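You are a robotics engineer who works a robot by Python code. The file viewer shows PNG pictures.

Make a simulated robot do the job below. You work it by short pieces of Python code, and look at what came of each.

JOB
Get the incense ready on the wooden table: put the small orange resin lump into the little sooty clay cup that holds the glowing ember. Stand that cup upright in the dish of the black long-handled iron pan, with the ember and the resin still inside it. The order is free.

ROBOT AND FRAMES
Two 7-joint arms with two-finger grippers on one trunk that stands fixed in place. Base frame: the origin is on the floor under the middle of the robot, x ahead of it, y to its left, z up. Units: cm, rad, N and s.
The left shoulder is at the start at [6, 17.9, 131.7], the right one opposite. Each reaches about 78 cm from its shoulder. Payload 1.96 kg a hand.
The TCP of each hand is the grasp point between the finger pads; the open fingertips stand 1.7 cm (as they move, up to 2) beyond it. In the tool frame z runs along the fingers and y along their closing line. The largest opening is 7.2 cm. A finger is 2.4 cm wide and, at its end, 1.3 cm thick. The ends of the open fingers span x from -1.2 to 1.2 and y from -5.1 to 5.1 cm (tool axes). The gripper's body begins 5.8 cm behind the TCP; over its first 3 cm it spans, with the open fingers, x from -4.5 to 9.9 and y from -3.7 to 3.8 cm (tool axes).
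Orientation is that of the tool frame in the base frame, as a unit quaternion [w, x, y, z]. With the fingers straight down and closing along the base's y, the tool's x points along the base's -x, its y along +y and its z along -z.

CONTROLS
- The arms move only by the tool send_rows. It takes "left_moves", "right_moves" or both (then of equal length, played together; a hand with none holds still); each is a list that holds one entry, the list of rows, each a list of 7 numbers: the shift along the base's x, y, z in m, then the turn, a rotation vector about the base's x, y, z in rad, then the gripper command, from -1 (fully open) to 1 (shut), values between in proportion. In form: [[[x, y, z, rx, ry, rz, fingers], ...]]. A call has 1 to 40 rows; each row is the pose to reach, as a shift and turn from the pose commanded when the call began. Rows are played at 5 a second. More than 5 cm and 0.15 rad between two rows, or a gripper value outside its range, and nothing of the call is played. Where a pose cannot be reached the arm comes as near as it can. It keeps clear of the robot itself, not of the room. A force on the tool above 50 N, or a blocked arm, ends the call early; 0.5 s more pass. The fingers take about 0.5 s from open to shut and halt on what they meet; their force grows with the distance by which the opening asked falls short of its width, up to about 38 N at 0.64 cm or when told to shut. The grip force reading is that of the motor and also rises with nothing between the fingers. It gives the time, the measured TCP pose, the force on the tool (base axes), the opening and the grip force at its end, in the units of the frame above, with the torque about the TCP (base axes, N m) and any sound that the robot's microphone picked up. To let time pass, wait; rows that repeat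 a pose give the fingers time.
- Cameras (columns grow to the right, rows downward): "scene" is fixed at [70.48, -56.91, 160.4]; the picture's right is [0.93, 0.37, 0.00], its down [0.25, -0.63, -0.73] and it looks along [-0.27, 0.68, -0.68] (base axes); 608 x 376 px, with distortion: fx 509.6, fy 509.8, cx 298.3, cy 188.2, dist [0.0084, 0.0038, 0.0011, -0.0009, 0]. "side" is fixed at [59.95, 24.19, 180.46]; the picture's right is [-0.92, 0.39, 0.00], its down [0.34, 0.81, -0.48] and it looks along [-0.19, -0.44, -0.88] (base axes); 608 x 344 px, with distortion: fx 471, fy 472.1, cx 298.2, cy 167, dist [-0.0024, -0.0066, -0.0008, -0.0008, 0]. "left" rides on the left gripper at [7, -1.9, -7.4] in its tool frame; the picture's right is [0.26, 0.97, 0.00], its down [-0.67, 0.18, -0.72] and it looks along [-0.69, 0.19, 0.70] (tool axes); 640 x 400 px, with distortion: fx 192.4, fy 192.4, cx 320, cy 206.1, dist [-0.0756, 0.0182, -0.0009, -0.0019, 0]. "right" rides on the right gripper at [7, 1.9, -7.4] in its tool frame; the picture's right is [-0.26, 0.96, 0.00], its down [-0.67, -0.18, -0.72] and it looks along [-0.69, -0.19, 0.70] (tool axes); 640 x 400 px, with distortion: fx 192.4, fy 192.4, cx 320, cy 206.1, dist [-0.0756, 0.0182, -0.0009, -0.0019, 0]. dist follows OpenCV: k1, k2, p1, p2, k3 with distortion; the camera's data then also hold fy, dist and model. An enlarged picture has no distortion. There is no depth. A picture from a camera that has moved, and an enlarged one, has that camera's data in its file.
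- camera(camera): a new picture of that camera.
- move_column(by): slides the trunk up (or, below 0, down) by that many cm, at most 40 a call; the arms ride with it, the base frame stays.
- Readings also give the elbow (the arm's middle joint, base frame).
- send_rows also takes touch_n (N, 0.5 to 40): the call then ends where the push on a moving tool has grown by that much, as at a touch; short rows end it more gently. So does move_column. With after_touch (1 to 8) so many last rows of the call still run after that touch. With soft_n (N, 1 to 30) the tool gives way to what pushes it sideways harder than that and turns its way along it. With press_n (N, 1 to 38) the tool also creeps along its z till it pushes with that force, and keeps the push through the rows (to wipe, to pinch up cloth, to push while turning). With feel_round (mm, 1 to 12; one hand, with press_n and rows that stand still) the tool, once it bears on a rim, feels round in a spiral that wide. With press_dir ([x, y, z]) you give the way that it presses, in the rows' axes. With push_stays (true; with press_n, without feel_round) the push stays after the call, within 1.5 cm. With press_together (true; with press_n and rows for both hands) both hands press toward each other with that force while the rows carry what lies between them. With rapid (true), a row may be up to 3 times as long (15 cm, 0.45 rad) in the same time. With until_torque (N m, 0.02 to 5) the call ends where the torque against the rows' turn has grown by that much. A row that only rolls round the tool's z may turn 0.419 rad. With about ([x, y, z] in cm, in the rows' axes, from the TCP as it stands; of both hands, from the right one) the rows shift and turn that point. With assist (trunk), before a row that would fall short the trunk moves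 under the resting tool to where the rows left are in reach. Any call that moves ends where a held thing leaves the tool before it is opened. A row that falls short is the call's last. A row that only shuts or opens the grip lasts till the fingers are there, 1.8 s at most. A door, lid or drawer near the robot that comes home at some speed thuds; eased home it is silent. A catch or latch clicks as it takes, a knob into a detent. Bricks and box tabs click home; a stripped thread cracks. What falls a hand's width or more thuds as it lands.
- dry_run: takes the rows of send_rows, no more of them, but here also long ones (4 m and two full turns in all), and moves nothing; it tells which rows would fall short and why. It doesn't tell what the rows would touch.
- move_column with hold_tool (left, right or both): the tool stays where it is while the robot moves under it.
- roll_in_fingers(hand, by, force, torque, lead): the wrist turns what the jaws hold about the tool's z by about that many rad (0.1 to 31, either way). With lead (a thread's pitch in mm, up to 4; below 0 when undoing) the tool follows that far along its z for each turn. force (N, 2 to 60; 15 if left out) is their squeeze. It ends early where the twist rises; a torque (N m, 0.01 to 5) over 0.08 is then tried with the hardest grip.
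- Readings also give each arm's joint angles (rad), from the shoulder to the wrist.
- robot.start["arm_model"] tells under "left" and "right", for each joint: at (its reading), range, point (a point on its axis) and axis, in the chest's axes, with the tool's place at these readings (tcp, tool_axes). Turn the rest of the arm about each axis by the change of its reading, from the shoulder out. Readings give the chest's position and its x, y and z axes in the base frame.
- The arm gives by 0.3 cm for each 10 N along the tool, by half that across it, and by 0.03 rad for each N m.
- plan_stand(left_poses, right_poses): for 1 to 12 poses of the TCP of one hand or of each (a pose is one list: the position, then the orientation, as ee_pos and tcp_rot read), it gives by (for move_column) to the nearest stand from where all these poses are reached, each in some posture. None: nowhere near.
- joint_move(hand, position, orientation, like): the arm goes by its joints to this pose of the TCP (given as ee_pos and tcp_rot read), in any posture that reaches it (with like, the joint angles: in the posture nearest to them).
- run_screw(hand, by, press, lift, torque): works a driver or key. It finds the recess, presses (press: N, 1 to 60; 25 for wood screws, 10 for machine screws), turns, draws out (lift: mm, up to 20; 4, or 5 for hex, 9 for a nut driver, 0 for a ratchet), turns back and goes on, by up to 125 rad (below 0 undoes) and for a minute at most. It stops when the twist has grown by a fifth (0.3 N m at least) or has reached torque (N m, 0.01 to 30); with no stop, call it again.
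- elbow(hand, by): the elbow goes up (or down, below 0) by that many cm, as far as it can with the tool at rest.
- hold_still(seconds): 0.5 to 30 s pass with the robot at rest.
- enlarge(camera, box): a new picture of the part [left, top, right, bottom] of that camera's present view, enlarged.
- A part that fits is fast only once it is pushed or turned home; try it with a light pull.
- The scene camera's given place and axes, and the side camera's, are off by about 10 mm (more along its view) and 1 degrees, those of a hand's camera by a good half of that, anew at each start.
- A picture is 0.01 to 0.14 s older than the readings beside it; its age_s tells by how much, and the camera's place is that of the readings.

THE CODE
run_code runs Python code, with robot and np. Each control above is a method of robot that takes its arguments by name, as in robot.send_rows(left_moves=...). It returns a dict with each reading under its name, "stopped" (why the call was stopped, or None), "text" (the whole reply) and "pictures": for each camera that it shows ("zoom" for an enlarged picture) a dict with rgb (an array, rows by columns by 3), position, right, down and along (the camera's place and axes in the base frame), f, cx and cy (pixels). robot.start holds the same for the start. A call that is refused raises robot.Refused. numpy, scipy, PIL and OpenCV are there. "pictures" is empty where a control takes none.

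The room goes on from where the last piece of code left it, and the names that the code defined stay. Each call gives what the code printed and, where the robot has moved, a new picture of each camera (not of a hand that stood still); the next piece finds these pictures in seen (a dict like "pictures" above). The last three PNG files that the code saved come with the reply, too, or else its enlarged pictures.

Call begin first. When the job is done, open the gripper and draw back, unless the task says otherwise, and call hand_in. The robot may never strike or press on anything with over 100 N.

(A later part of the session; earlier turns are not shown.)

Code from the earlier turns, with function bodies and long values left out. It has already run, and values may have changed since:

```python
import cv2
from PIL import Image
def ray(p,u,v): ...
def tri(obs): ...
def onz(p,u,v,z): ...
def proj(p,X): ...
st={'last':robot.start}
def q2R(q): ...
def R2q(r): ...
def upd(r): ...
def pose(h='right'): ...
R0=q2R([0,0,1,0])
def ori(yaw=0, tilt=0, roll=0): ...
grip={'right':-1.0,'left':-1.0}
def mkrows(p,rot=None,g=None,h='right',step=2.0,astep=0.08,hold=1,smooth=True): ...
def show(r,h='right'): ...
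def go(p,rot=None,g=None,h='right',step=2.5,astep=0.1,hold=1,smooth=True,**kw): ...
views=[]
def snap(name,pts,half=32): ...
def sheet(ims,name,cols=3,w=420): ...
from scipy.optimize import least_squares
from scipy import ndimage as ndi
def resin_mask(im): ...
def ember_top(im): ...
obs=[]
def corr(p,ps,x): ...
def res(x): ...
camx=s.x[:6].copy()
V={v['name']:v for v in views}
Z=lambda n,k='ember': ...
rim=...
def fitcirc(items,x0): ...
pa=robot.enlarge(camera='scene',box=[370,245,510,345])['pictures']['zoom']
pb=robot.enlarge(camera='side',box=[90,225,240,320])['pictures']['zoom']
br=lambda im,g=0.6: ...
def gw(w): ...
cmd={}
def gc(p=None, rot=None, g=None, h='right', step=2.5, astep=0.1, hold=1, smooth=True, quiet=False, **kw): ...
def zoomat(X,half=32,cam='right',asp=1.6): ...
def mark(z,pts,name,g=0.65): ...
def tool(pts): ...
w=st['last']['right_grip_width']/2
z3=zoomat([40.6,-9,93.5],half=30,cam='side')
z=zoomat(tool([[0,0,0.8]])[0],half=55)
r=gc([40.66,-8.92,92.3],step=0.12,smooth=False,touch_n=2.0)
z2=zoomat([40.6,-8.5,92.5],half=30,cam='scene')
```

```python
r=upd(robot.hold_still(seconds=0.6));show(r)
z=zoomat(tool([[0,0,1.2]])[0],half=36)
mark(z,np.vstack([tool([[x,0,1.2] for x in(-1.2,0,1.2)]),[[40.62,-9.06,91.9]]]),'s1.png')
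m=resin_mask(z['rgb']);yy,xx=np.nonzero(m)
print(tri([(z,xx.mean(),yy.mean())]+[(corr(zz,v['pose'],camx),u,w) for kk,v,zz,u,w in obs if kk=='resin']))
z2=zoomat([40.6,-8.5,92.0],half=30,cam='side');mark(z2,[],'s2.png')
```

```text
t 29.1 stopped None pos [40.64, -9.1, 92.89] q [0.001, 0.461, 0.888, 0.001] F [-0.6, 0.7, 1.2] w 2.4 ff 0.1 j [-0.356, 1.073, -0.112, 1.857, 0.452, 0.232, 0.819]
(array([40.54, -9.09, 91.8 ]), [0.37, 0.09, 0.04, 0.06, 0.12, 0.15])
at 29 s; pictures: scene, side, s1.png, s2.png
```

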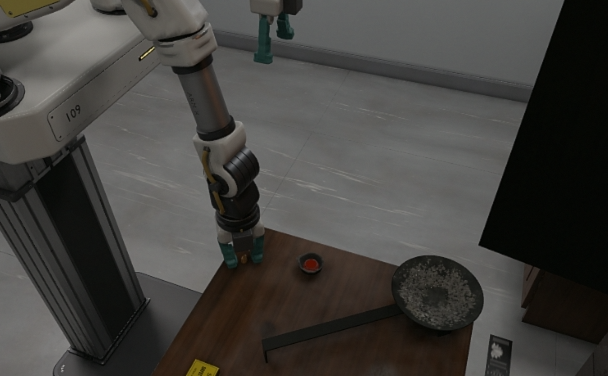

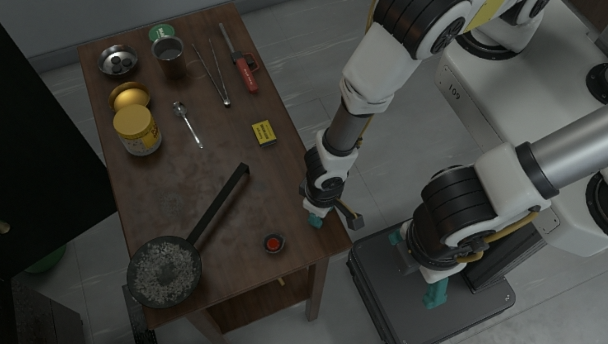

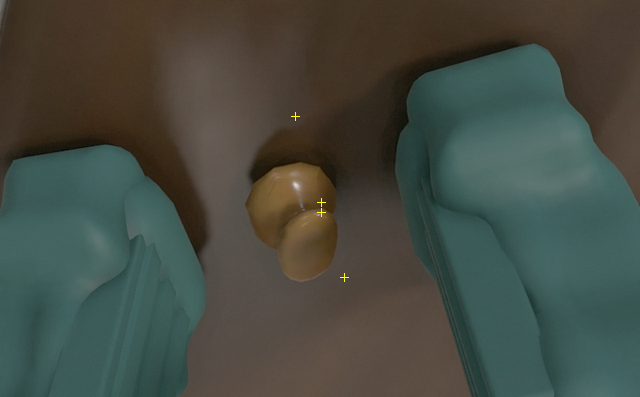

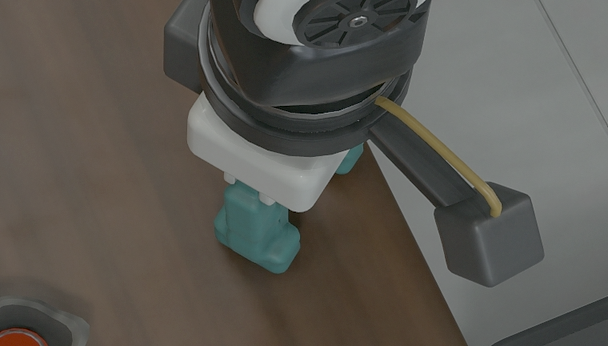

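```python
def ramp(w1,n=6,h='right',hold=2):
    g0=grip[h];g1=gw(w1)
    rows=[[0,0,0,0,0,0,float(g0+(g1-g0)*i/n)] for i in range(1,n+1)];rows+=[rows[-1]]*hold
    r=upd(robot.send_rows(**{h+'_moves':[rows]}));grip[h]=g1;show(r,h);return r
p=cmd['right'][0]
gc(p+[0,0,0.22],hold=2)
ramp(0.65,n=4,hold=3)
z=zoomat(tool([[0,0,1.2]])[0],half=36);mark(z,[],'s1.png')
z2=zoomat([40.6,-8.5,92.5],half=30,cam='scene');mark(z2,[],'s2.png')
```

```text
t 29.8 stopped None pos [40.57, -9.11, 93.12] q [0.001, 0.461, 0.888, 0.001] F [0.2, 0.4, -0.7] w 2.4 ff 0.0 j [-0.358, 1.065, -0.113, 1.862, 0.45, 0.234, 0.819]
t 32.2 stopped None pos [40.5, -9.0, 93.15] q [-0.002, 0.46, 0.888, 0.0] F [-0.8, 0.2, 2.2] w 0.8 ff 4.8 j [-0.363, 1.065, -0.119, 1.859, 0.45, 0.244, 0.824]
at 32 s; pictures: scene, right, side, s1.png, s2.png
```

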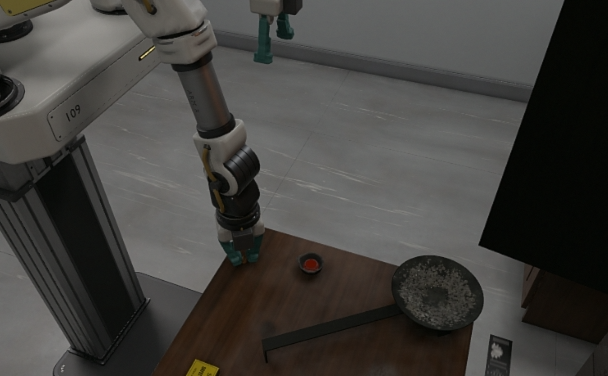

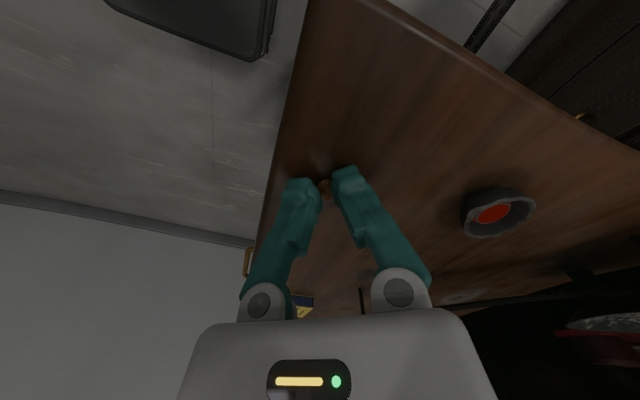

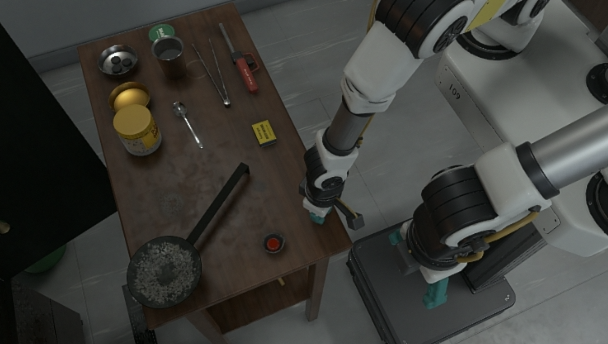

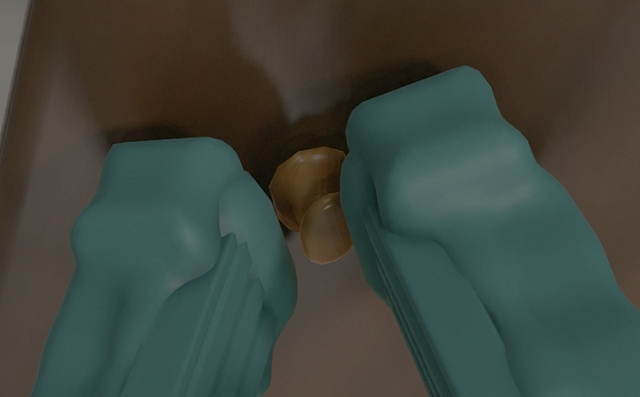

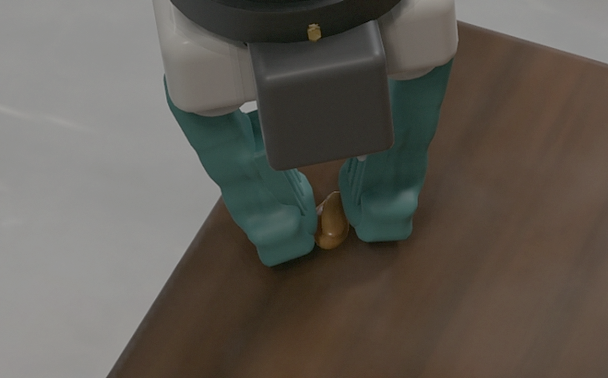

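```python
p=cmd['right'][0]
gc(p+[0,0,1.0],step=0.4,hold=2)
z=zoomat(tool([[0,0,1.2]])[0],half=36);mark(z,[],'s1.png')
z2=zoomat([40.6,-8.5,93],half=30,cam='scene');mark(z2,[],'s2.png')
```

```text
t 33.4 stopped stopped in row 4 (right hand): the held thing left the tool; the commanded pose is now the measured one pos [40.65, -9.15, 93.64] q [-0.002, 0.46, 0.888, 0.0] F [-0.3, -0.5, 0.1] w 0.55 ff 0.0 j [-0.367, 1.047, -0.122, 1.871, 0.449, 0.251, 0.824]
  ! stopped in row 4 (right hand): the held thing left the tool; the commanded pose is now the measured one
at 33 s; pictures: scene, right, side, s1.png, s2.png
```

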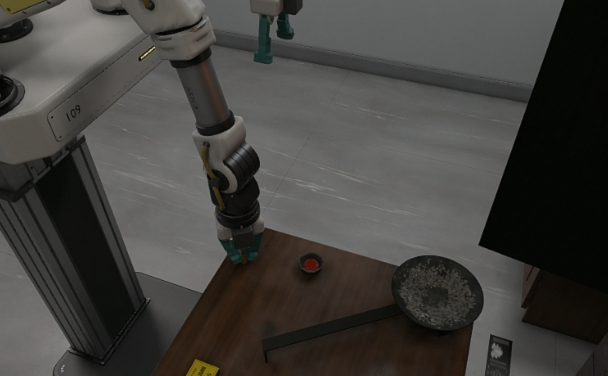

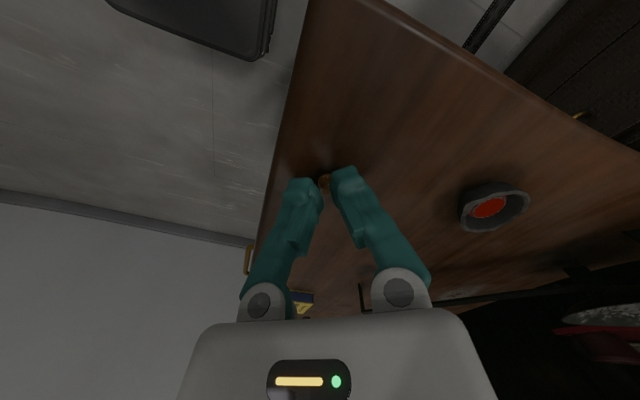

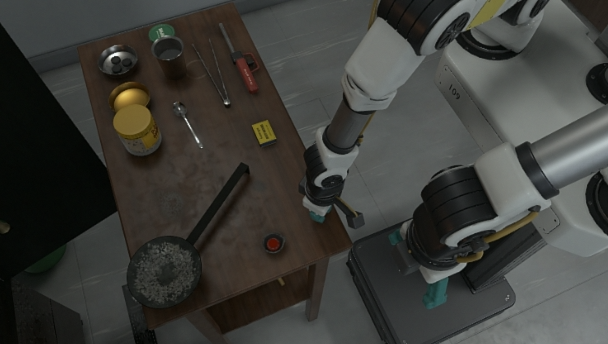

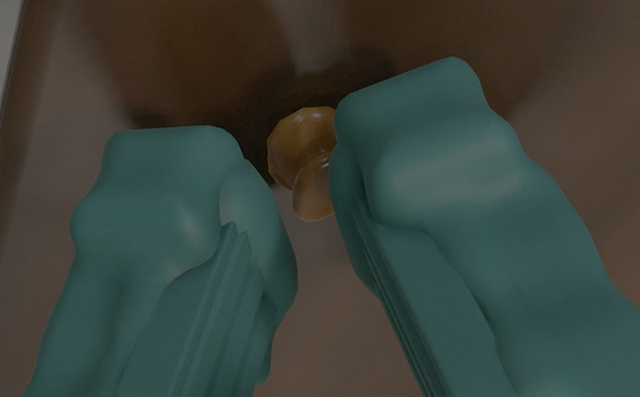

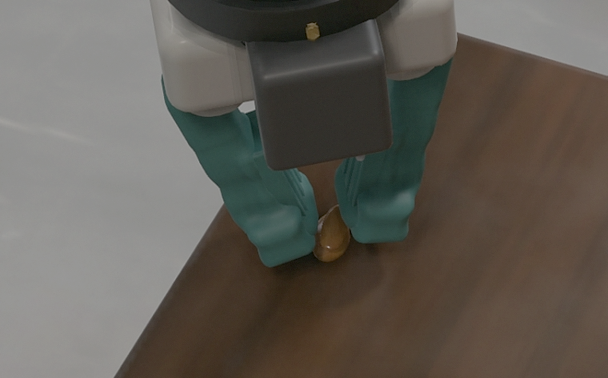

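```python
gc(g=gw(2.4),hold=3)
gc([40.6,-9.1,101])
gc([42,-9,104],ori(yaw=-64,tilt=40),g=gw(0.95),hold=3)
z2=zoomat(tool([[0,0,0]])[0],half=30,cam='scene')
im=cv2.resize(br(z2['rgb'],0.6),None,fx=2,fy=2,interpolation=cv2.INTER_CUBIC);Image.fromarray(im).save('s1.png')
zprof=z2;pprof=pose()
print(z2['f'],np.linalg.norm(pose()[0]-z2['position']), proj(z2,tool([[0,0,0],[0,0,1],[0,0,2],[0,1,2]]))*2)
print(pose()[1].inv().apply((pose()[0]-z2['position'])/np.linalg.norm(pose()[0]-z2['position'])))
z=zoomat([40.6,-9.1,91.6],half=32);mark(z,[],'s2.png')
```

```text
t 34.6 stopped None pos [40.65, -9.16, 93.66] q [-0.002, 0.46, 0.888, 0.0] F [0.4, -0.5, -0.5] w 2.36 ff 0.0 j [-0.367, 1.045, -0.124, 1.871, 0.449, 0.255, 0.826]
t 36.2 stopped None pos [40.69, -9.01, 100.95] q [-0.002, 0.46, 0.888, 0.0] F [0.7, 0.3, 0.1] w 2.36 ff 0.1 j [-0.44, 0.808, -0.204, 2.0, 0.417, 0.375, 0.864]
t 39.1 stopped None pos [41.97, -8.84, 104.09] q [0.292, 0.498, 0.796, -0.182] F [0.3, -0.3, -0.8] w 0.96 ff 0.1 j [-1.374, 1.185, -0.878, 1.951, 0.3, 0.517, 1.655]
3207.4 79.33700964871313 [[615.3  387.59]
 [619.76 468.59]
 [624.23 549.48]
 [705.75 544.94]]
[ 0.99 -0.06  0.09]
at 39 s; pictures: scene, right, side, s1.png, s2.png
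```

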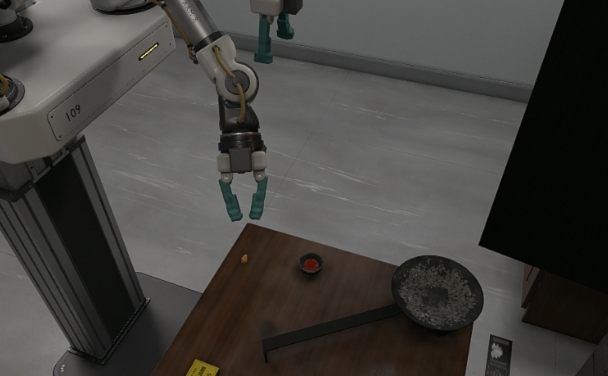

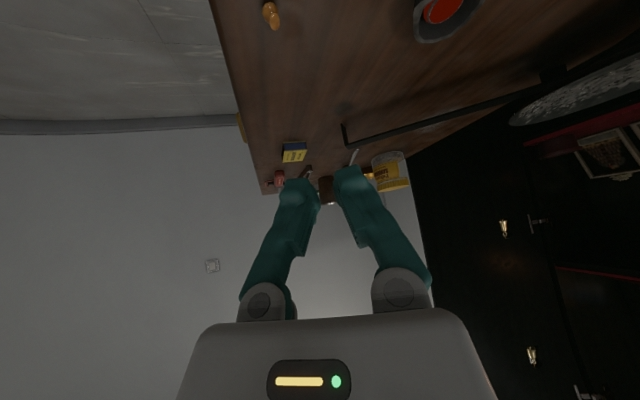

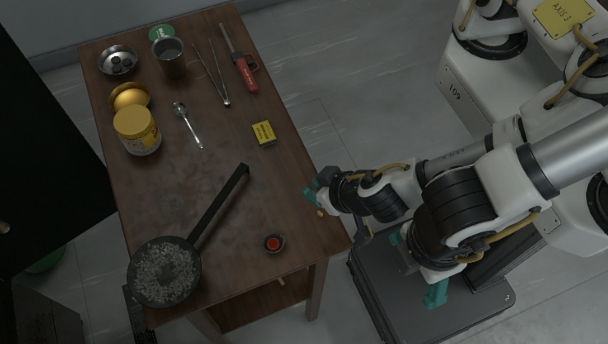

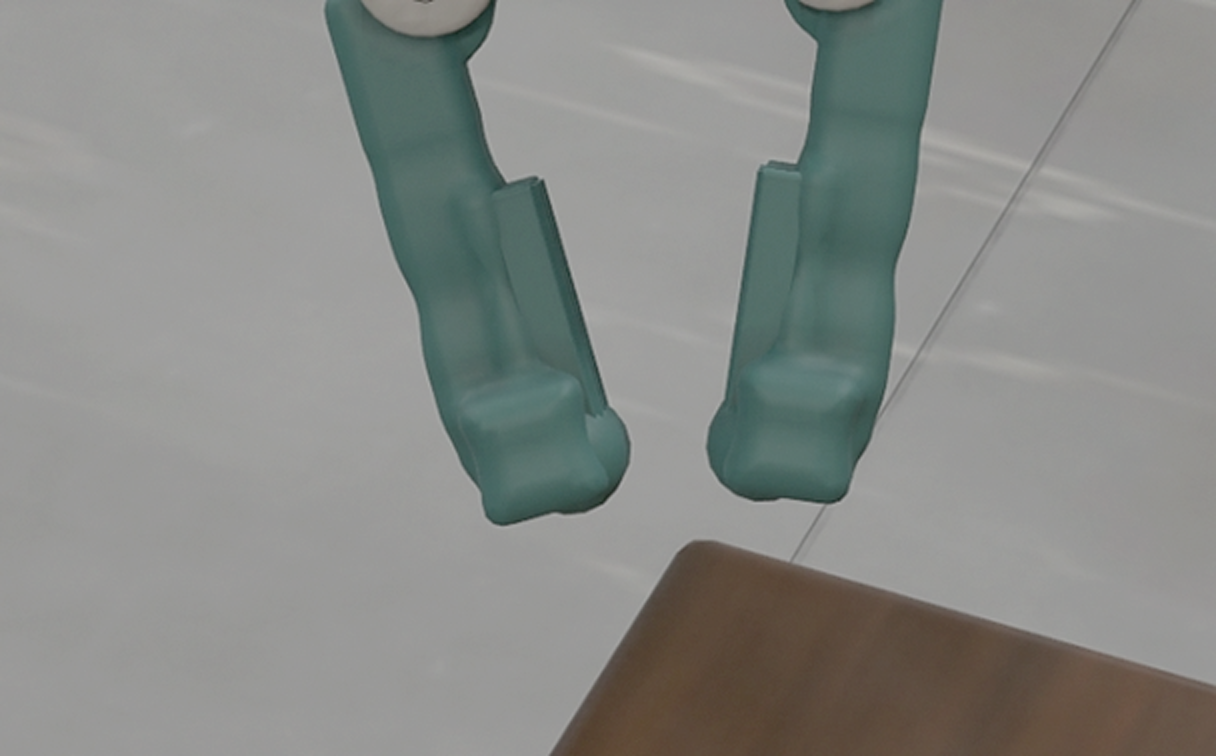

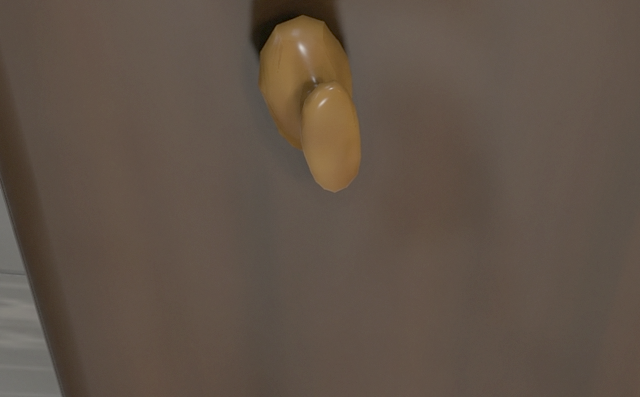

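```python
P={'resin':[40.6,-9.08,91.6],'ember':[51.8,-6.65,92.3]}
def lowview(name,yaw,back=2.5,zt=95.6,tilt=42):
    hd=np.array([np.cos(np.radians(yaw)),np.sin(np.radians(yaw)),0])
    p=np.array([40.6,-9.08,zt])-back*hd
    gc(p+[0,0,3],ori(yaw=yaw,tilt=tilt),g=gw(6.0))
    gc(p,hold=2)
    v=snap(name,P,half=24)
    gc(p+[0,0,3],quiet=True)
    return v
gc([40,-7,102],ori(yaw=-55,tilt=42),g=gw(6))
lowview('f',-55);lowview('g',-10);lowview('h',35)
sheet([br(v['z']['resin']['rgb']) for v in views[-3:]],'s1.png',cols=3,w=500)
sheet([br(v['z']['ember']['rgb']) for v in views[-3:] if 'ember' in v['z']],'s2.png',cols=3,w=500)
sheet([br(v['full']['rgb']) for v in views[-3:]],'s3.png',cols=2,w=640)
```

```text
t 40.6 stopped None pos [39.85, -6.89, 102.07] q [0.318, 0.429, 0.829, -0.165] F [1.0, 1.1, -0.2] w 5.94 ff 0.1 j [-1.424, 1.175, -0.77, 2.007, 0.038, 0.386, 1.876]
t 41.5 stopped None pos [39.07, -6.97, 98.59] q [0.319, 0.43, 0.828, -0.166] F [-0.6, 0.7, -0.2] w 5.94 ff 0.1 j [-1.405, 1.258, -0.709, 1.969, 0.019, 0.351, 1.963]
t 42.8 stopped stopped in row 3 (left hand): the arm was blocked (arm near the other arm); the commanded pose is now the measured one pos [39.18, -6.96, 97.05] q [0.318, 0.429, 0.829, -0.165] F [0.8, 0.1, 0.1] w 5.94 ff 0.1 j [-1.358, 1.299, -0.654, 1.923, -0.087, 0.337, 2.082]
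  ! stops so far: 1
  ! stopped in row 3 (left hand): the arm was blocked (arm near the other arm); the commanded pose is now the measured one
t 47.0 stopped None pos [38.75, -8.24, 98.72] q [0.345, 0.195, 0.915, -0.079] F [0.0, 0.0, -0.4] w 5.94 ff 0.0 j [-0.278, 1.009, 0.283, 2.232, -2.192, 0.962, 3.016]
  ! right hand out of reach, approached as far as the arm can: row 8 (row 8: joint 6, 7 at its end (1 is at the shoulder); short by 0.4 cm and 0.052 rad)
  ! stops so far: 1
t 47.5 stopped None pos [38.98, -8.06, 97.05] q [0.341, 0.193, 0.916, -0.082] F [-0.3, 0.0, 0.4] w 5.94 ff 0.1 j [-0.284, 1.066, 0.272, 2.182, -2.199, 0.962, 3.011]
  ! right hand out of reach, approached as far as the arm can: row 2 (row 2: joint 6, 7 at its end (1 is at the shoulder); short by 1.6 cm and 0.0 rad)
  ! stops so far: 1
t 50.9 stopped None pos [39.4, -9.12, 100.29] q [0.347, -0.072, 0.935, 0.014] F [0.3, 0.3, -0.4] w 5.94 ff 0.2 j [0.325, 1.037, 0.522, 2.393, -2.857, 0.965, 2.531]
  ! right hand out of reach, approached as far as the arm can: row 9 (row 9: joint 5, 6 at its end (1 is at the shoulder); short by 0.4 cm and 0.087 rad)
  ! stops so far: 1
t 51.4 stopped None pos [39.35, -9.03, 99.69] q [0.343, -0.073, 0.936, 0.014] F [0.0, 0.0, 0.6] w 5.94 ff 0.1 j [0.304, 1.052, 0.503, 2.375, -2.859, 0.96, 2.541]
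  ! right hand out of reach, approached as far as the arm can: row 1 (row 1: joint 5, 6 at its end (1 is at the shoulder); short by 0.9 cm and 0.0 rad)
  ! stops so far: 1
at 52 s; pictures: scene, right, side, s1.png, s2.png, s3.png
```

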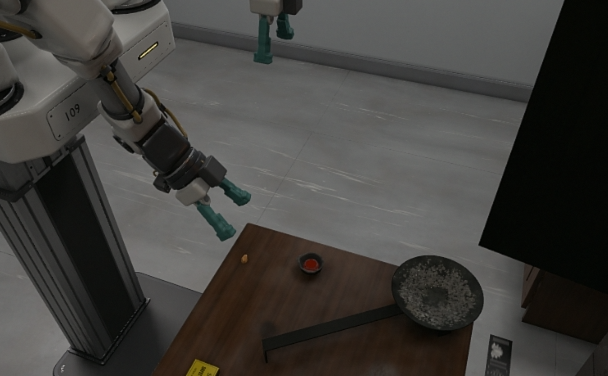

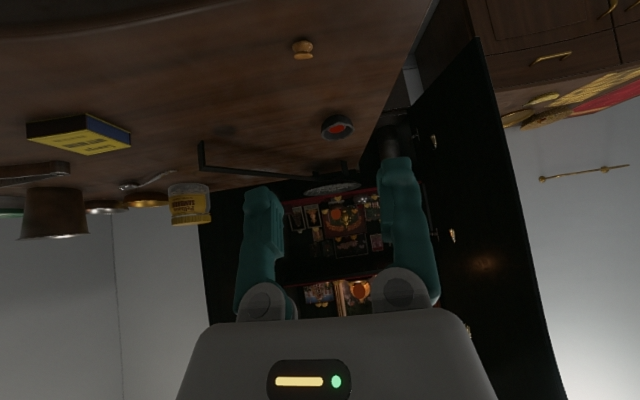

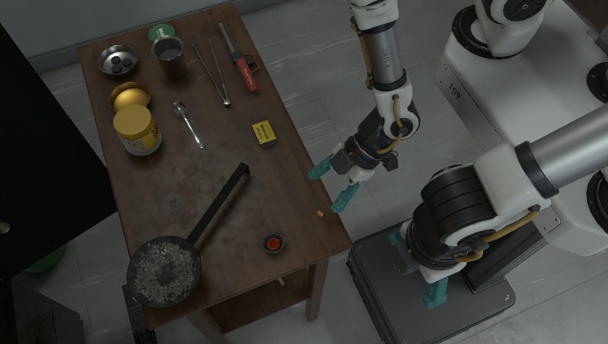

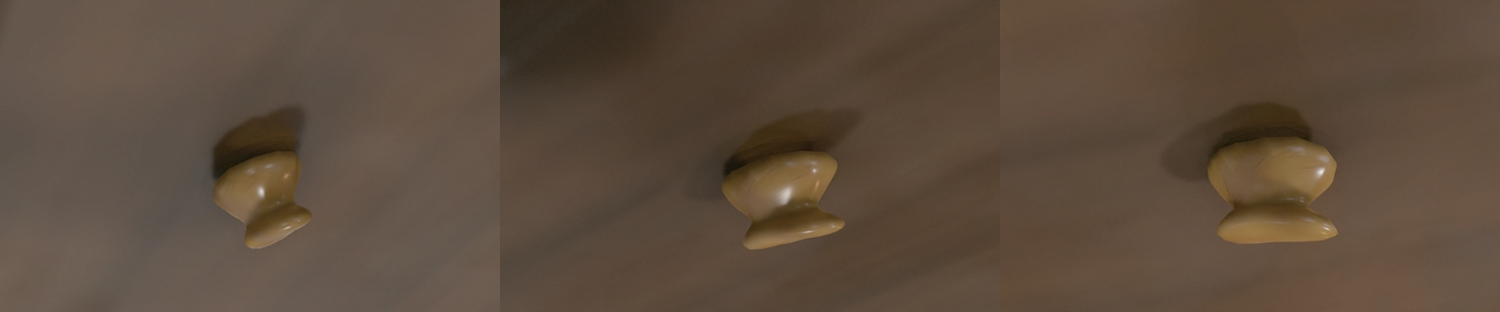

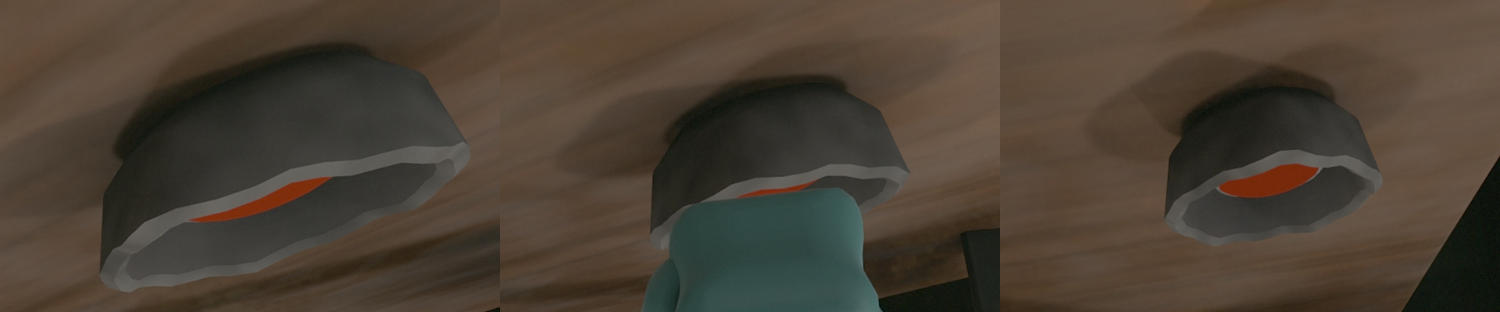

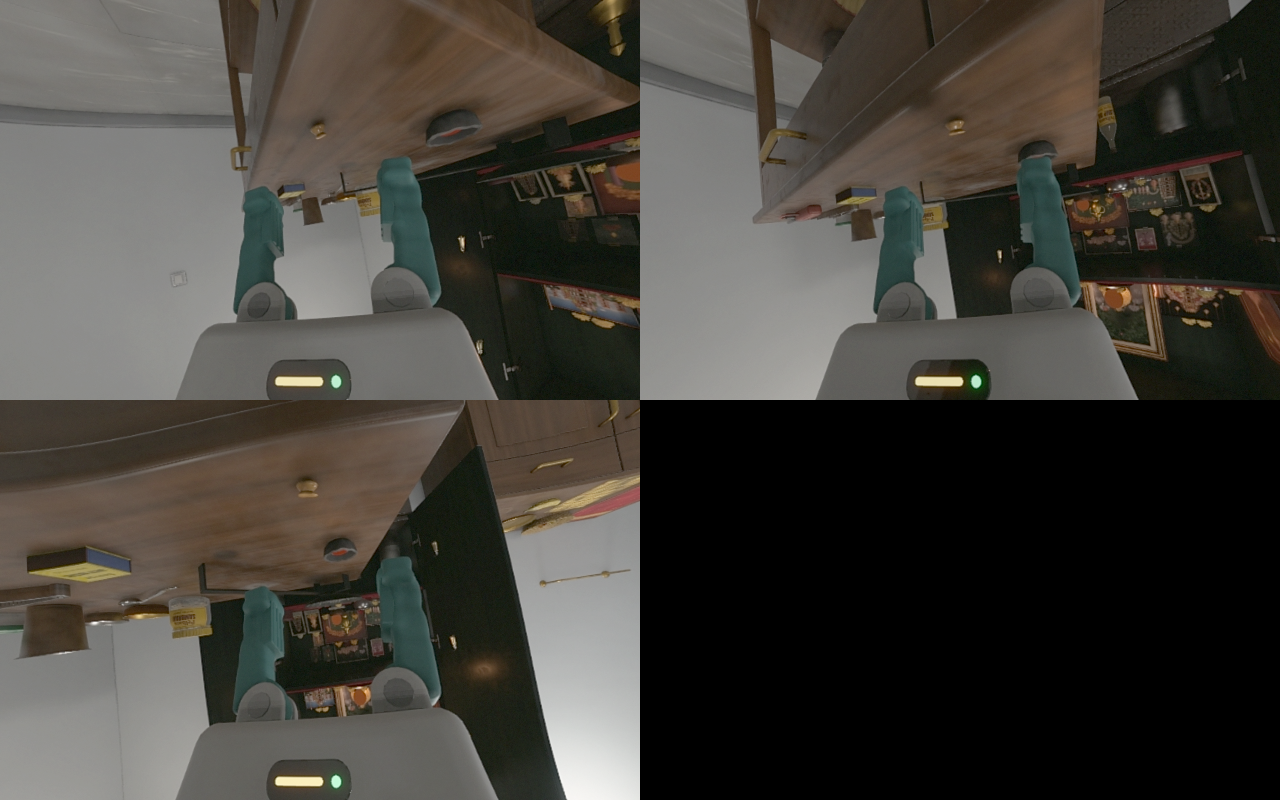

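```python
cmd['right']=pose();cmd['left']=pose('left')
print(pose(),st['last']['left_ee_pos'])
def dry(p,rot,h='right'):
    p0,r0=cmd[h];d=np.array(p,float)-p0;rv=(rot*r0.inv()).as_rotvec()
    n=int(min(40,max(2,np.ceil(np.linalg.norm(d)/2),np.ceil(np.linalg.norm(rv)/0.08))))
    rows=[[*map(float,d*i/n/100),*map(float,rv*i/n),float(grip[h])] for i in range(1,n+1)]
    t=robot.dry_run(**{h+'_moves':[rows]})['text'];print('DRY',t);return t
dry([33,33,124],R0,'left')
gc([33,33,124],R0,h='left')
dry([42,-14,112],ori(yaw=9,tilt=25))
```

```text
(array([ 39.4 ,  -9.29, 102.84]), Rotation.from_matrix(array([[-0.76, -0.15,  0.64],
                            [-0.13,  0.99,  0.08],
                            [-0.64, -0.02, -0.77]]))) [37.9, 13.39, 120.66]
DRY every row is in reach
t 55.9 stopped None pos [32.86, 33.03, 123.95] q [-0.001, 0.0, 1.0, 0.0] F [1.4, -1.0, 0.5] w 7.18 ff 0.0 j [0.302, 0.002, -0.208, 2.211, 0.0, 0.93, -0.511]
  ! stops so far: 1
DRY every row is in reach
at 56 s; pictures: scene, left, side
```

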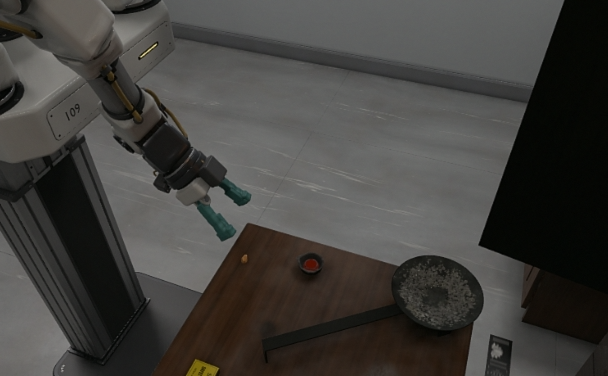

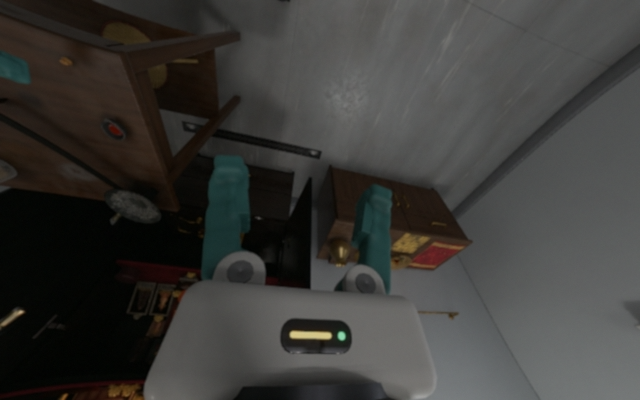

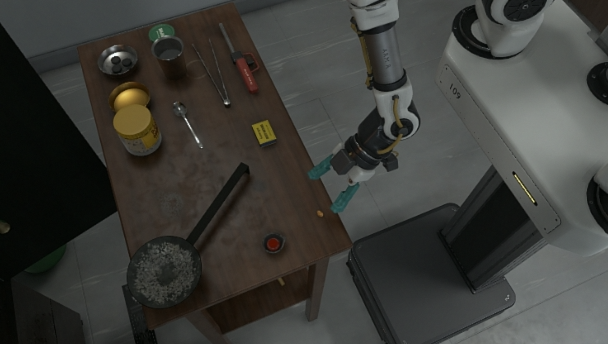

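```python
gc([42,-14,112],ori(yaw=9,tilt=25))
r=upd(robot.joint_move(hand='right',position=[42,-14,112],orientation=R2q(ori()),like=[-0.1,0.5,0,2.05,0,0.6,0.1]));show(r)
cmd['right']=pose()
V={v['name']:v for v in views}
ims=[]
for n in 'fgh':
    m=resin_mask(V[n]['z']['resin']['rgb']);im=br(V[n]['z']['resin']['rgb']).copy()
    im[m^ndi.binary_erosion(m)]=[0,255,0];ims.append(im)
sheet(ims,'s1.png',w=500)
```

```text
t 57.9 stopped None pos [41.93, -13.52, 112.06] q [0.218, -0.077, 0.973, 0.017] F [0.3, -0.1, -0.7] w 5.94 ff 0.1 j [0.079, 0.342, 0.19, 2.384, -2.091, 0.04, 2.014]
  ! stops so far: 1
t 60.7 stopped None pos [42.11, -13.93, 111.96] q [-0.001, 0.0, 1.0, 0.0] F [0.4, 0.0, -0.4] w 5.94 ff 0.0 j [-0.087, 0.466, 0.021, 2.059, -0.016, 0.62, 0.119]
  ! stops so far: 1
at 61 s; pictures: scene, right, side, s1.png
```

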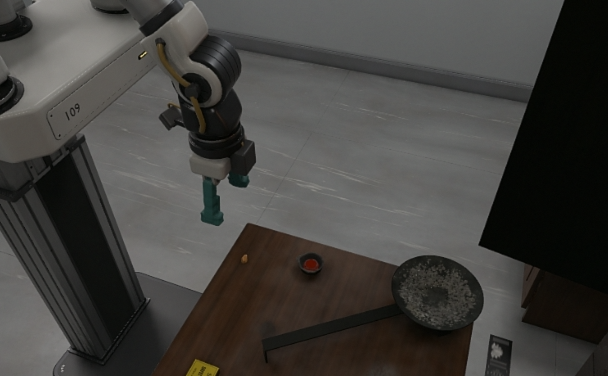

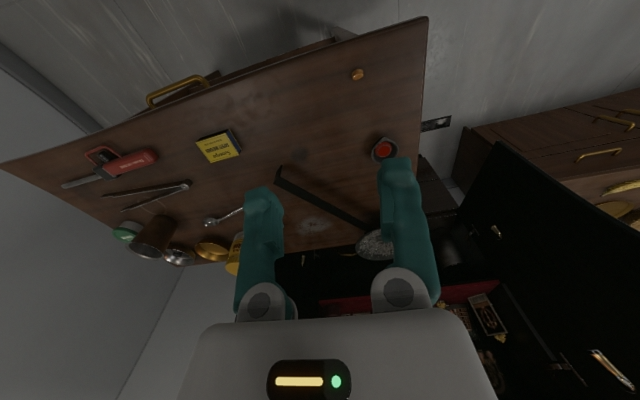

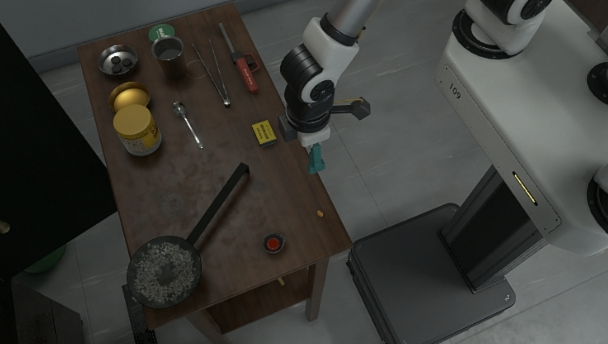

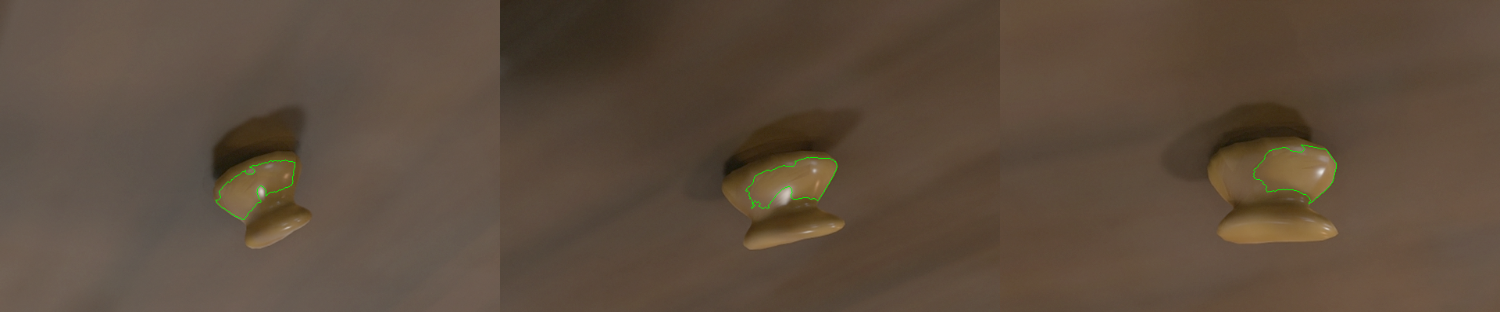

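```python
gc([46.5,-8.5,97.5],ori(yaw=20),g=gw(3.0),hold=2);vi=snap('i',P,half=20)
gc([40.6,-9.1,96.5],ori(yaw=20),hold=2);vj=snap('j',P,half=20)
V={v['name']:v for v in views}
Image.fromarray(np.vstack([np.hstack([br(V[n]['z']['resin']['rgb'])[:390] for n in 'ij']),np.hstack([br(V[n]['z']['resin']['rgb'])[:390] for n in 'gh'])])).save('s1.png')
```

```text
t 63.2 stopped None pos [46.47, -8.49, 97.59] q [0.0, -0.173, 0.985, 0.002] F [0.0, 0.7, -0.7] w 2.96 ff 0.1 j [-0.169, 1.014, 0.07, 1.684, -0.129, 0.445, -0.023]
  ! stops so far: 1
t 64.5 stopped None pos [40.51, -9.07, 96.67] q [0.0, -0.171, 0.985, 0.003] F [0.9, 0.1, -1.0] w 2.96 ff 0.1 j [-0.204, 0.946, 0.045, 1.934, -0.131, 0.262, 0.014]
  ! stops so far: 1
at 65 s; pictures: scene, right, side, s1.png
```

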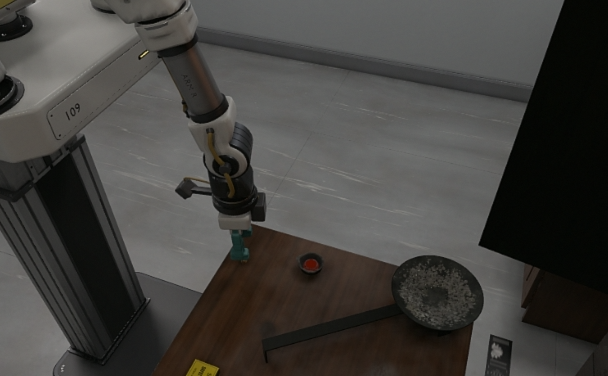

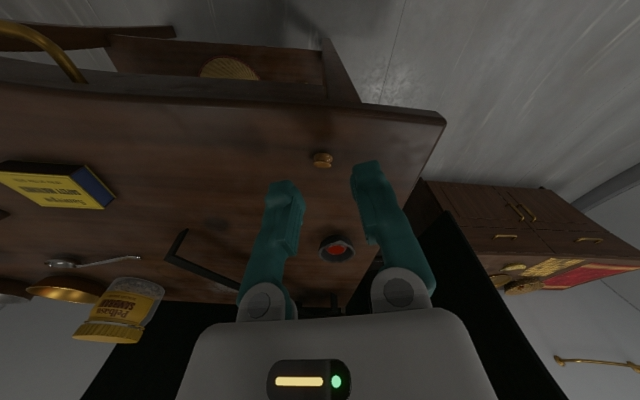

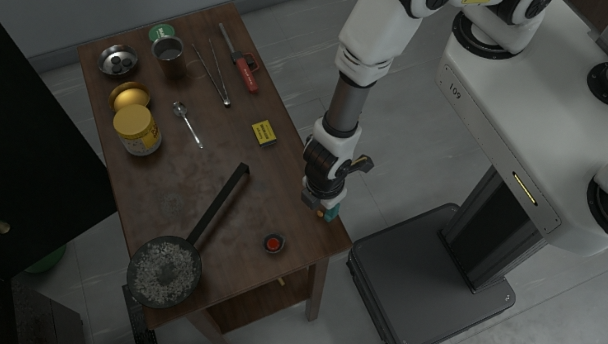

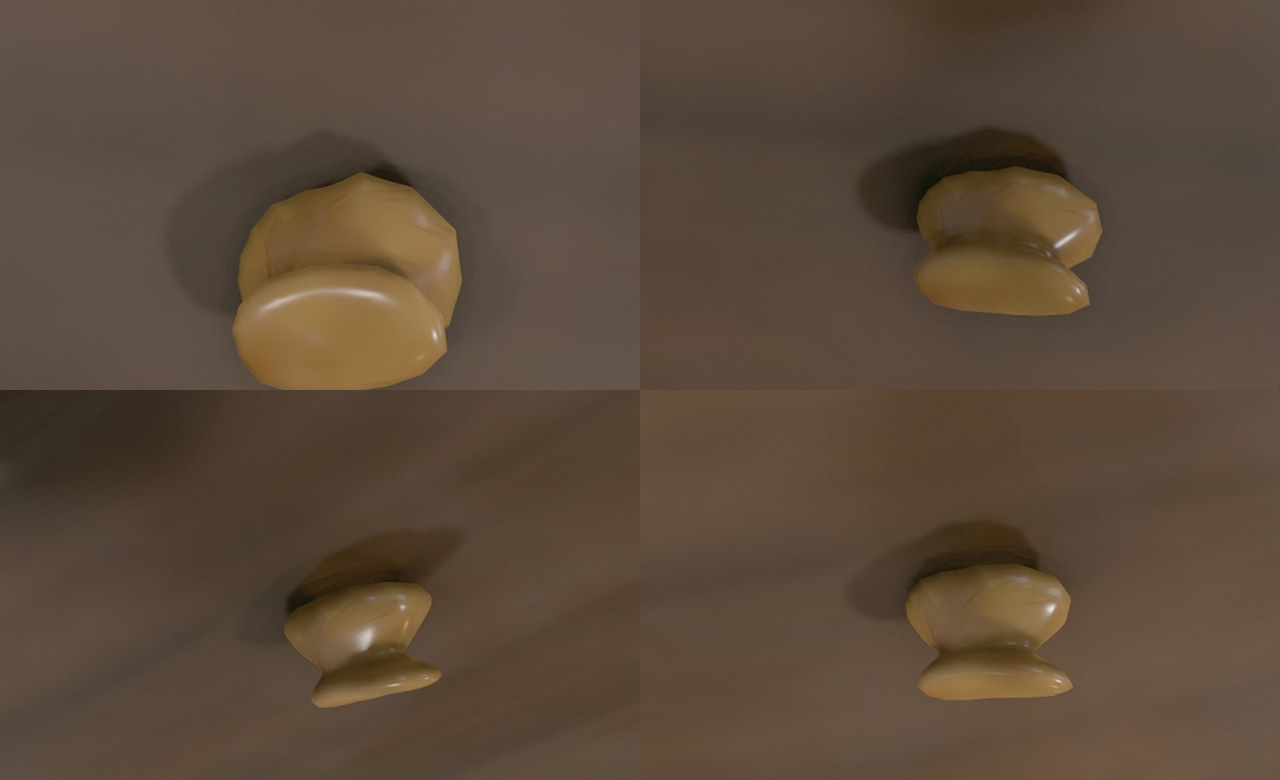

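```python
man={'capL':[('i',233,335),('j',274,278),('g',314,310),('h',279,295)],
     'capR':[('i',447,346),('j',449,300),('g',441,286),('h',432,296)],
     'baseL':[('i',238,275),('j',277,215),('g',284,238),('h',266,213)],
     'baseR':[('i',461,272),('j',462,228),('h',430,210)]}
for k,o in man.items(): print(k,tri([(Z(n,'resin'),u,v) for n,u,v in o]))
obs2=list(obs)
for k in ('capL','capR'):
    obs2+=[(k,V[n],V[n]['z']['resin'],u,v) for n,u,v in man[k]]
for n in 'ij':
    if 'ember' in V[n]['z']:
        z=V[n]['z']['ember'];e=ember_top(z['rgb']);print(n,e)
        if n=='i': obs2.append(('ember',V[n],z,e[0][0],e[0][1]))
obs2+=[('spout',V[n],V[n]['z']['ember'],u,v) for n,u,v in [('a',299,120),('b',429,126),('d',275,66),('e',300,129),('f',468*1.28,148*1.28),('h',294*1.28,151*1.28)]]
keys=['resin','ember','capL','capR','spout']
def res(x):
    out=[]
    for k,v,z,u,w in obs2:
        i=6+3*keys.index(k);o,r=ray(corr(z,v['pose'],x),u,w)
        out+=list(np.cross(x[i:i+3]-o,r)/0.06)
    return np.array(out+list(x[:3]/0.35)+list(x[3:6]/0.007))
s=least_squares(res,np.r_[camx,40.6,-9.1,91.9,51.8,-6.6,92.5,40.9,-9.7,92.3,40.4,-8.5,92.3,49,-6.6,93.1],loss='soft_l1')
print(s.x[:3],np.degrees(s.x[3:6]));print(s.x[6:].reshape(-1,3));print(np.sqrt(np.diag(np.linalg.inv(s.jac.T@s.jac))));print(np.linalg.norm(s.fun[:-6].reshape(-1,3),axis=1)*0.06)
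camx2=s.x[:6].copy()
```

```text
capL (array([40.99, -9.95, 91.73]), [0.06, 0.11, 0.08, 0.06])
capR (array([40.89, -8.6 , 92.07]), [0.06, 0.09, 0.06, 0.07])
baseL (array([40.76, -9.96, 91.13]), [0.06, 0.13, 0.11, 0.07])
baseR (array([40.66, -8.49, 91.39]), [0.05, 0.09, 0.04])
i ((348.3699645996094, 243.09576416015625), (136.13941955566406, 202.21778869628906), 84.9935073852539)
j ((360.15765380859375, 222.5435028076172), (85.9409408569336, 165.5310821533203), 87.3602294921875)
[ 0.41 -0.21  0.35] [ 0.19 -0.23  0.36]
[[40.6  -9.08 91.58]
 [51.82 -6.7  92.18]
 [40.92 -9.91 91.6 ]
 [40.84 -8.59 91.93]
 [49.1  -6.55 92.79]]
[0.11 0.12 0.16 0.01 0.01 0.   0.06 0.06 0.19 0.11 0.07 0.2  0.09 0.08
 0.11 0.08 0.07 0.1  0.09 0.06 0.13]
[0.02 0.03 0.07 0.02 0.09 0.07 0.04 0.06 0.04 0.08 0.1  0.03 0.01 0.07
 0.12 0.04 0.02 0.11 0.1  0.01 0.04 0.02 2.87 0.06]
at 65 s; pictures: none, as the robot has not moved
```

```python
obs2=[o for o in obs2 if not(o[0]=='spout' and o[1]['name']=='f')]
s=least_squares(res,s.x,loss='soft_l1');print(s.x[:3],np.degrees(s.x[3:6]));print(s.x[6:].reshape(-1,3))
camx=s.x[:6].copy()
def show(r,h='right'):
    print('t',r.get('time_s'),'stopped',r.get('stopped'),'pos',r[h+'_ee_pos'],'q',r[h+'_tcp_rot'],'F',r[h+'_force'],'w',r[h+'_grip_width'],'ff',r[h+'_finger_force'],'j',r[h+'_joint angles'])
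    for line in r['text'].split('\n'):
        if any(k in line.lower() for k in ['sound','short','heard','microph','thud','click']): print('  !',line)
gc([40.85,-9.25,94.5],ori(yaw=5),g=gw(2.6),hold=2)
e=np.array([40.82,-9.25,94.5])-pose()[0];print(e)
p=cmd['right'][0]+e*[1,1,0]
gc([p[0],p[1],93.5],hold=1)
r=gc([p[0],p[1],92.4],step=0.1,smooth=False,touch_n=2.0)
r=upd(robot.hold_still(seconds=0.6));show(r)
z=zoomat(tool([[0,0,1.2]])[0],half=36)
mark(z,np.vstack([tool([[x,0,1.1] for x in(-1.2,0,1.2)]),tool([[0,y,1.1] for y in(-1.3,1.3)])]),'s1.png')
z2=zoomat([40.6,-8.5,92.0],half=30,cam='side');mark(z2,[],'s2.png')
z2=zoomat([40.6,-8.5,92.0],half=30,cam='scene');mark(z2,[],'s3.png')
```

```text
[ 0.41 -0.2   0.2 ] [ 0.09 -0.    0.46]
[[40.56 -9.06 91.63]
 [51.84 -6.7  92.19]
 [40.91 -9.91 91.61]
 [40.83 -8.57 91.94]
 [49.1  -6.56 92.8 ]]
t 65.8 stopped None pos [40.75, -9.27, 94.62] q [0.001, -0.044, 0.999, 0.001] F [-0.8, 0.0, -0.1] w 2.57 ff 0.1 j [-0.229, 1.019, 0.01, 1.883, -0.021, 0.236, 0.164]
[ 0.07  0.02 -0.12]
t 66.4 stopped None pos [40.68, -9.31, 93.65] q [0.001, -0.044, 0.999, 0.001] F [0.7, 0.2, -0.2] w 2.57 ff 0.0 j [-0.23, 1.052, 0.009, 1.864, -0.019, 0.222, 0.166]
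t 68.8 stopped stopped in row 9 (right hand): the force on the tool changed by as much as was asked; the commanded pose now lies on the row's line, as far along as the tool got pos [40.84, -9.4, 92.92] q [0.0, -0.044, 0.999, 0.001] F [0.2, 0.7, 0.2] w 2.57 ff 0.1 j [-0.23, 1.079, 0.009, 1.843, -0.021, 0.218, 0.164]
t 69.4 stopped None pos [40.84, -9.4, 92.93] q [0.001, -0.044, 0.999, 0.001] F [-0.7, 0.5, 0.0] w 2.57 ff 0.0 j [-0.229, 1.079, 0.009, 1.843, -0.021, 0.218, 0.164]
at 69 s; pictures: scene, right, side, s1.png, s2.png, s3.png
```

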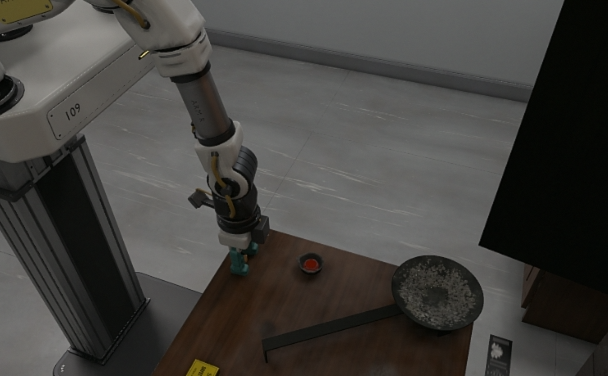

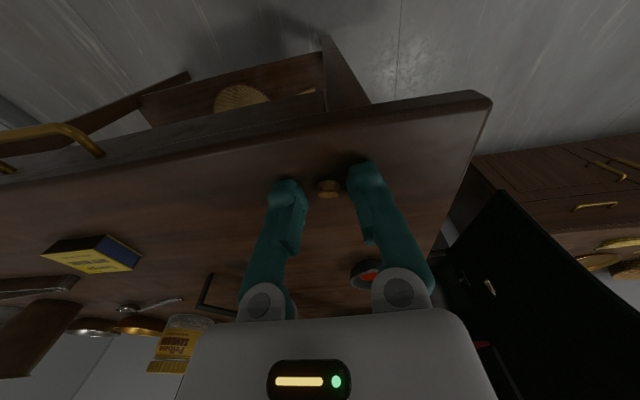

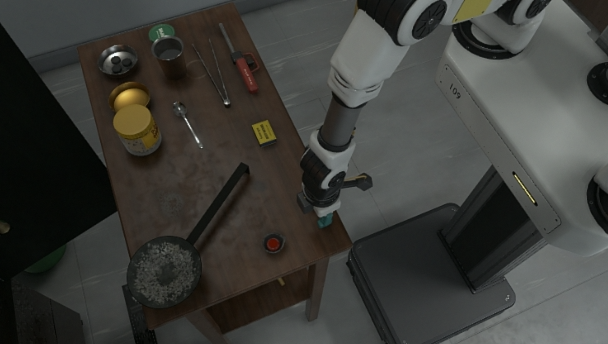

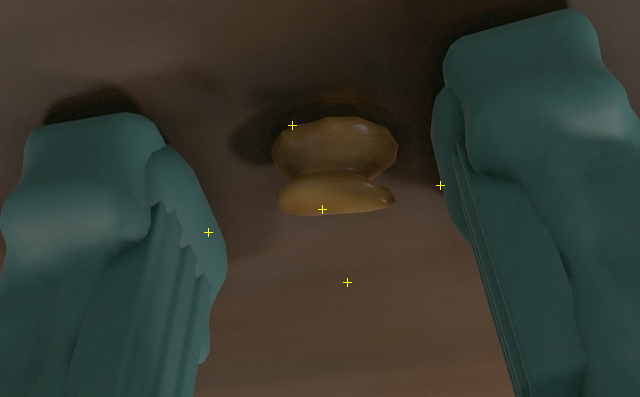

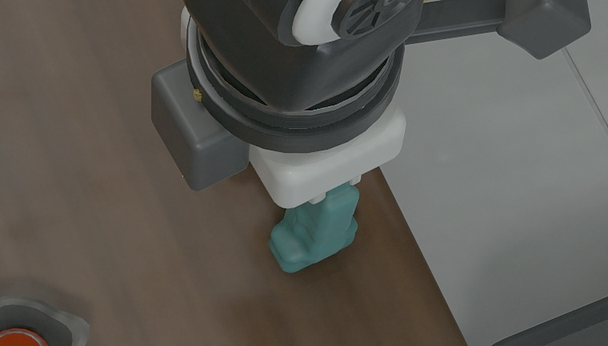

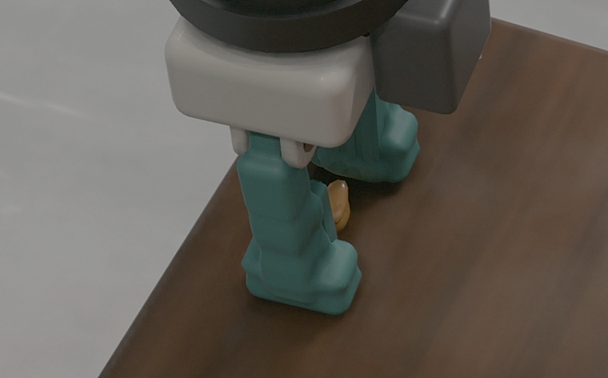

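```python
p=cmd['right'][0]
gc(p+[-0.03,0.15,0.0],hold=2)
ramp(1.2,n=3,hold=3)
z=zoomat(tool([[0,0,1.2]])[0],half=36);mark(z,[],'s1.png')
z2=zoomat([40.6,-8.5,92.0],half=30,cam='scene');mark(z2,[],'s3.png')
```

```text
t 70.0 stopped None pos [40.84, -9.28, 92.89] q [0.001, -0.044, 0.999, 0.0] F [0.5, -1.6, 2.1] w 2.57 ff 1.3 j [-0.236, 1.079, 0.005, 1.841, -0.019, 0.218, 0.169]
t 72.0 stopped None pos [40.88, -9.2, 92.81] q [-0.003, -0.044, 0.999, -0.001] F [0.3, 0.0, 2.2] w 1.28 ff 1.5 j [-0.241, 1.082, 0.003, 1.836, -0.017, 0.225, 0.171]
at 72 s; pictures: scene, right, side, s1.png, s3.png
```

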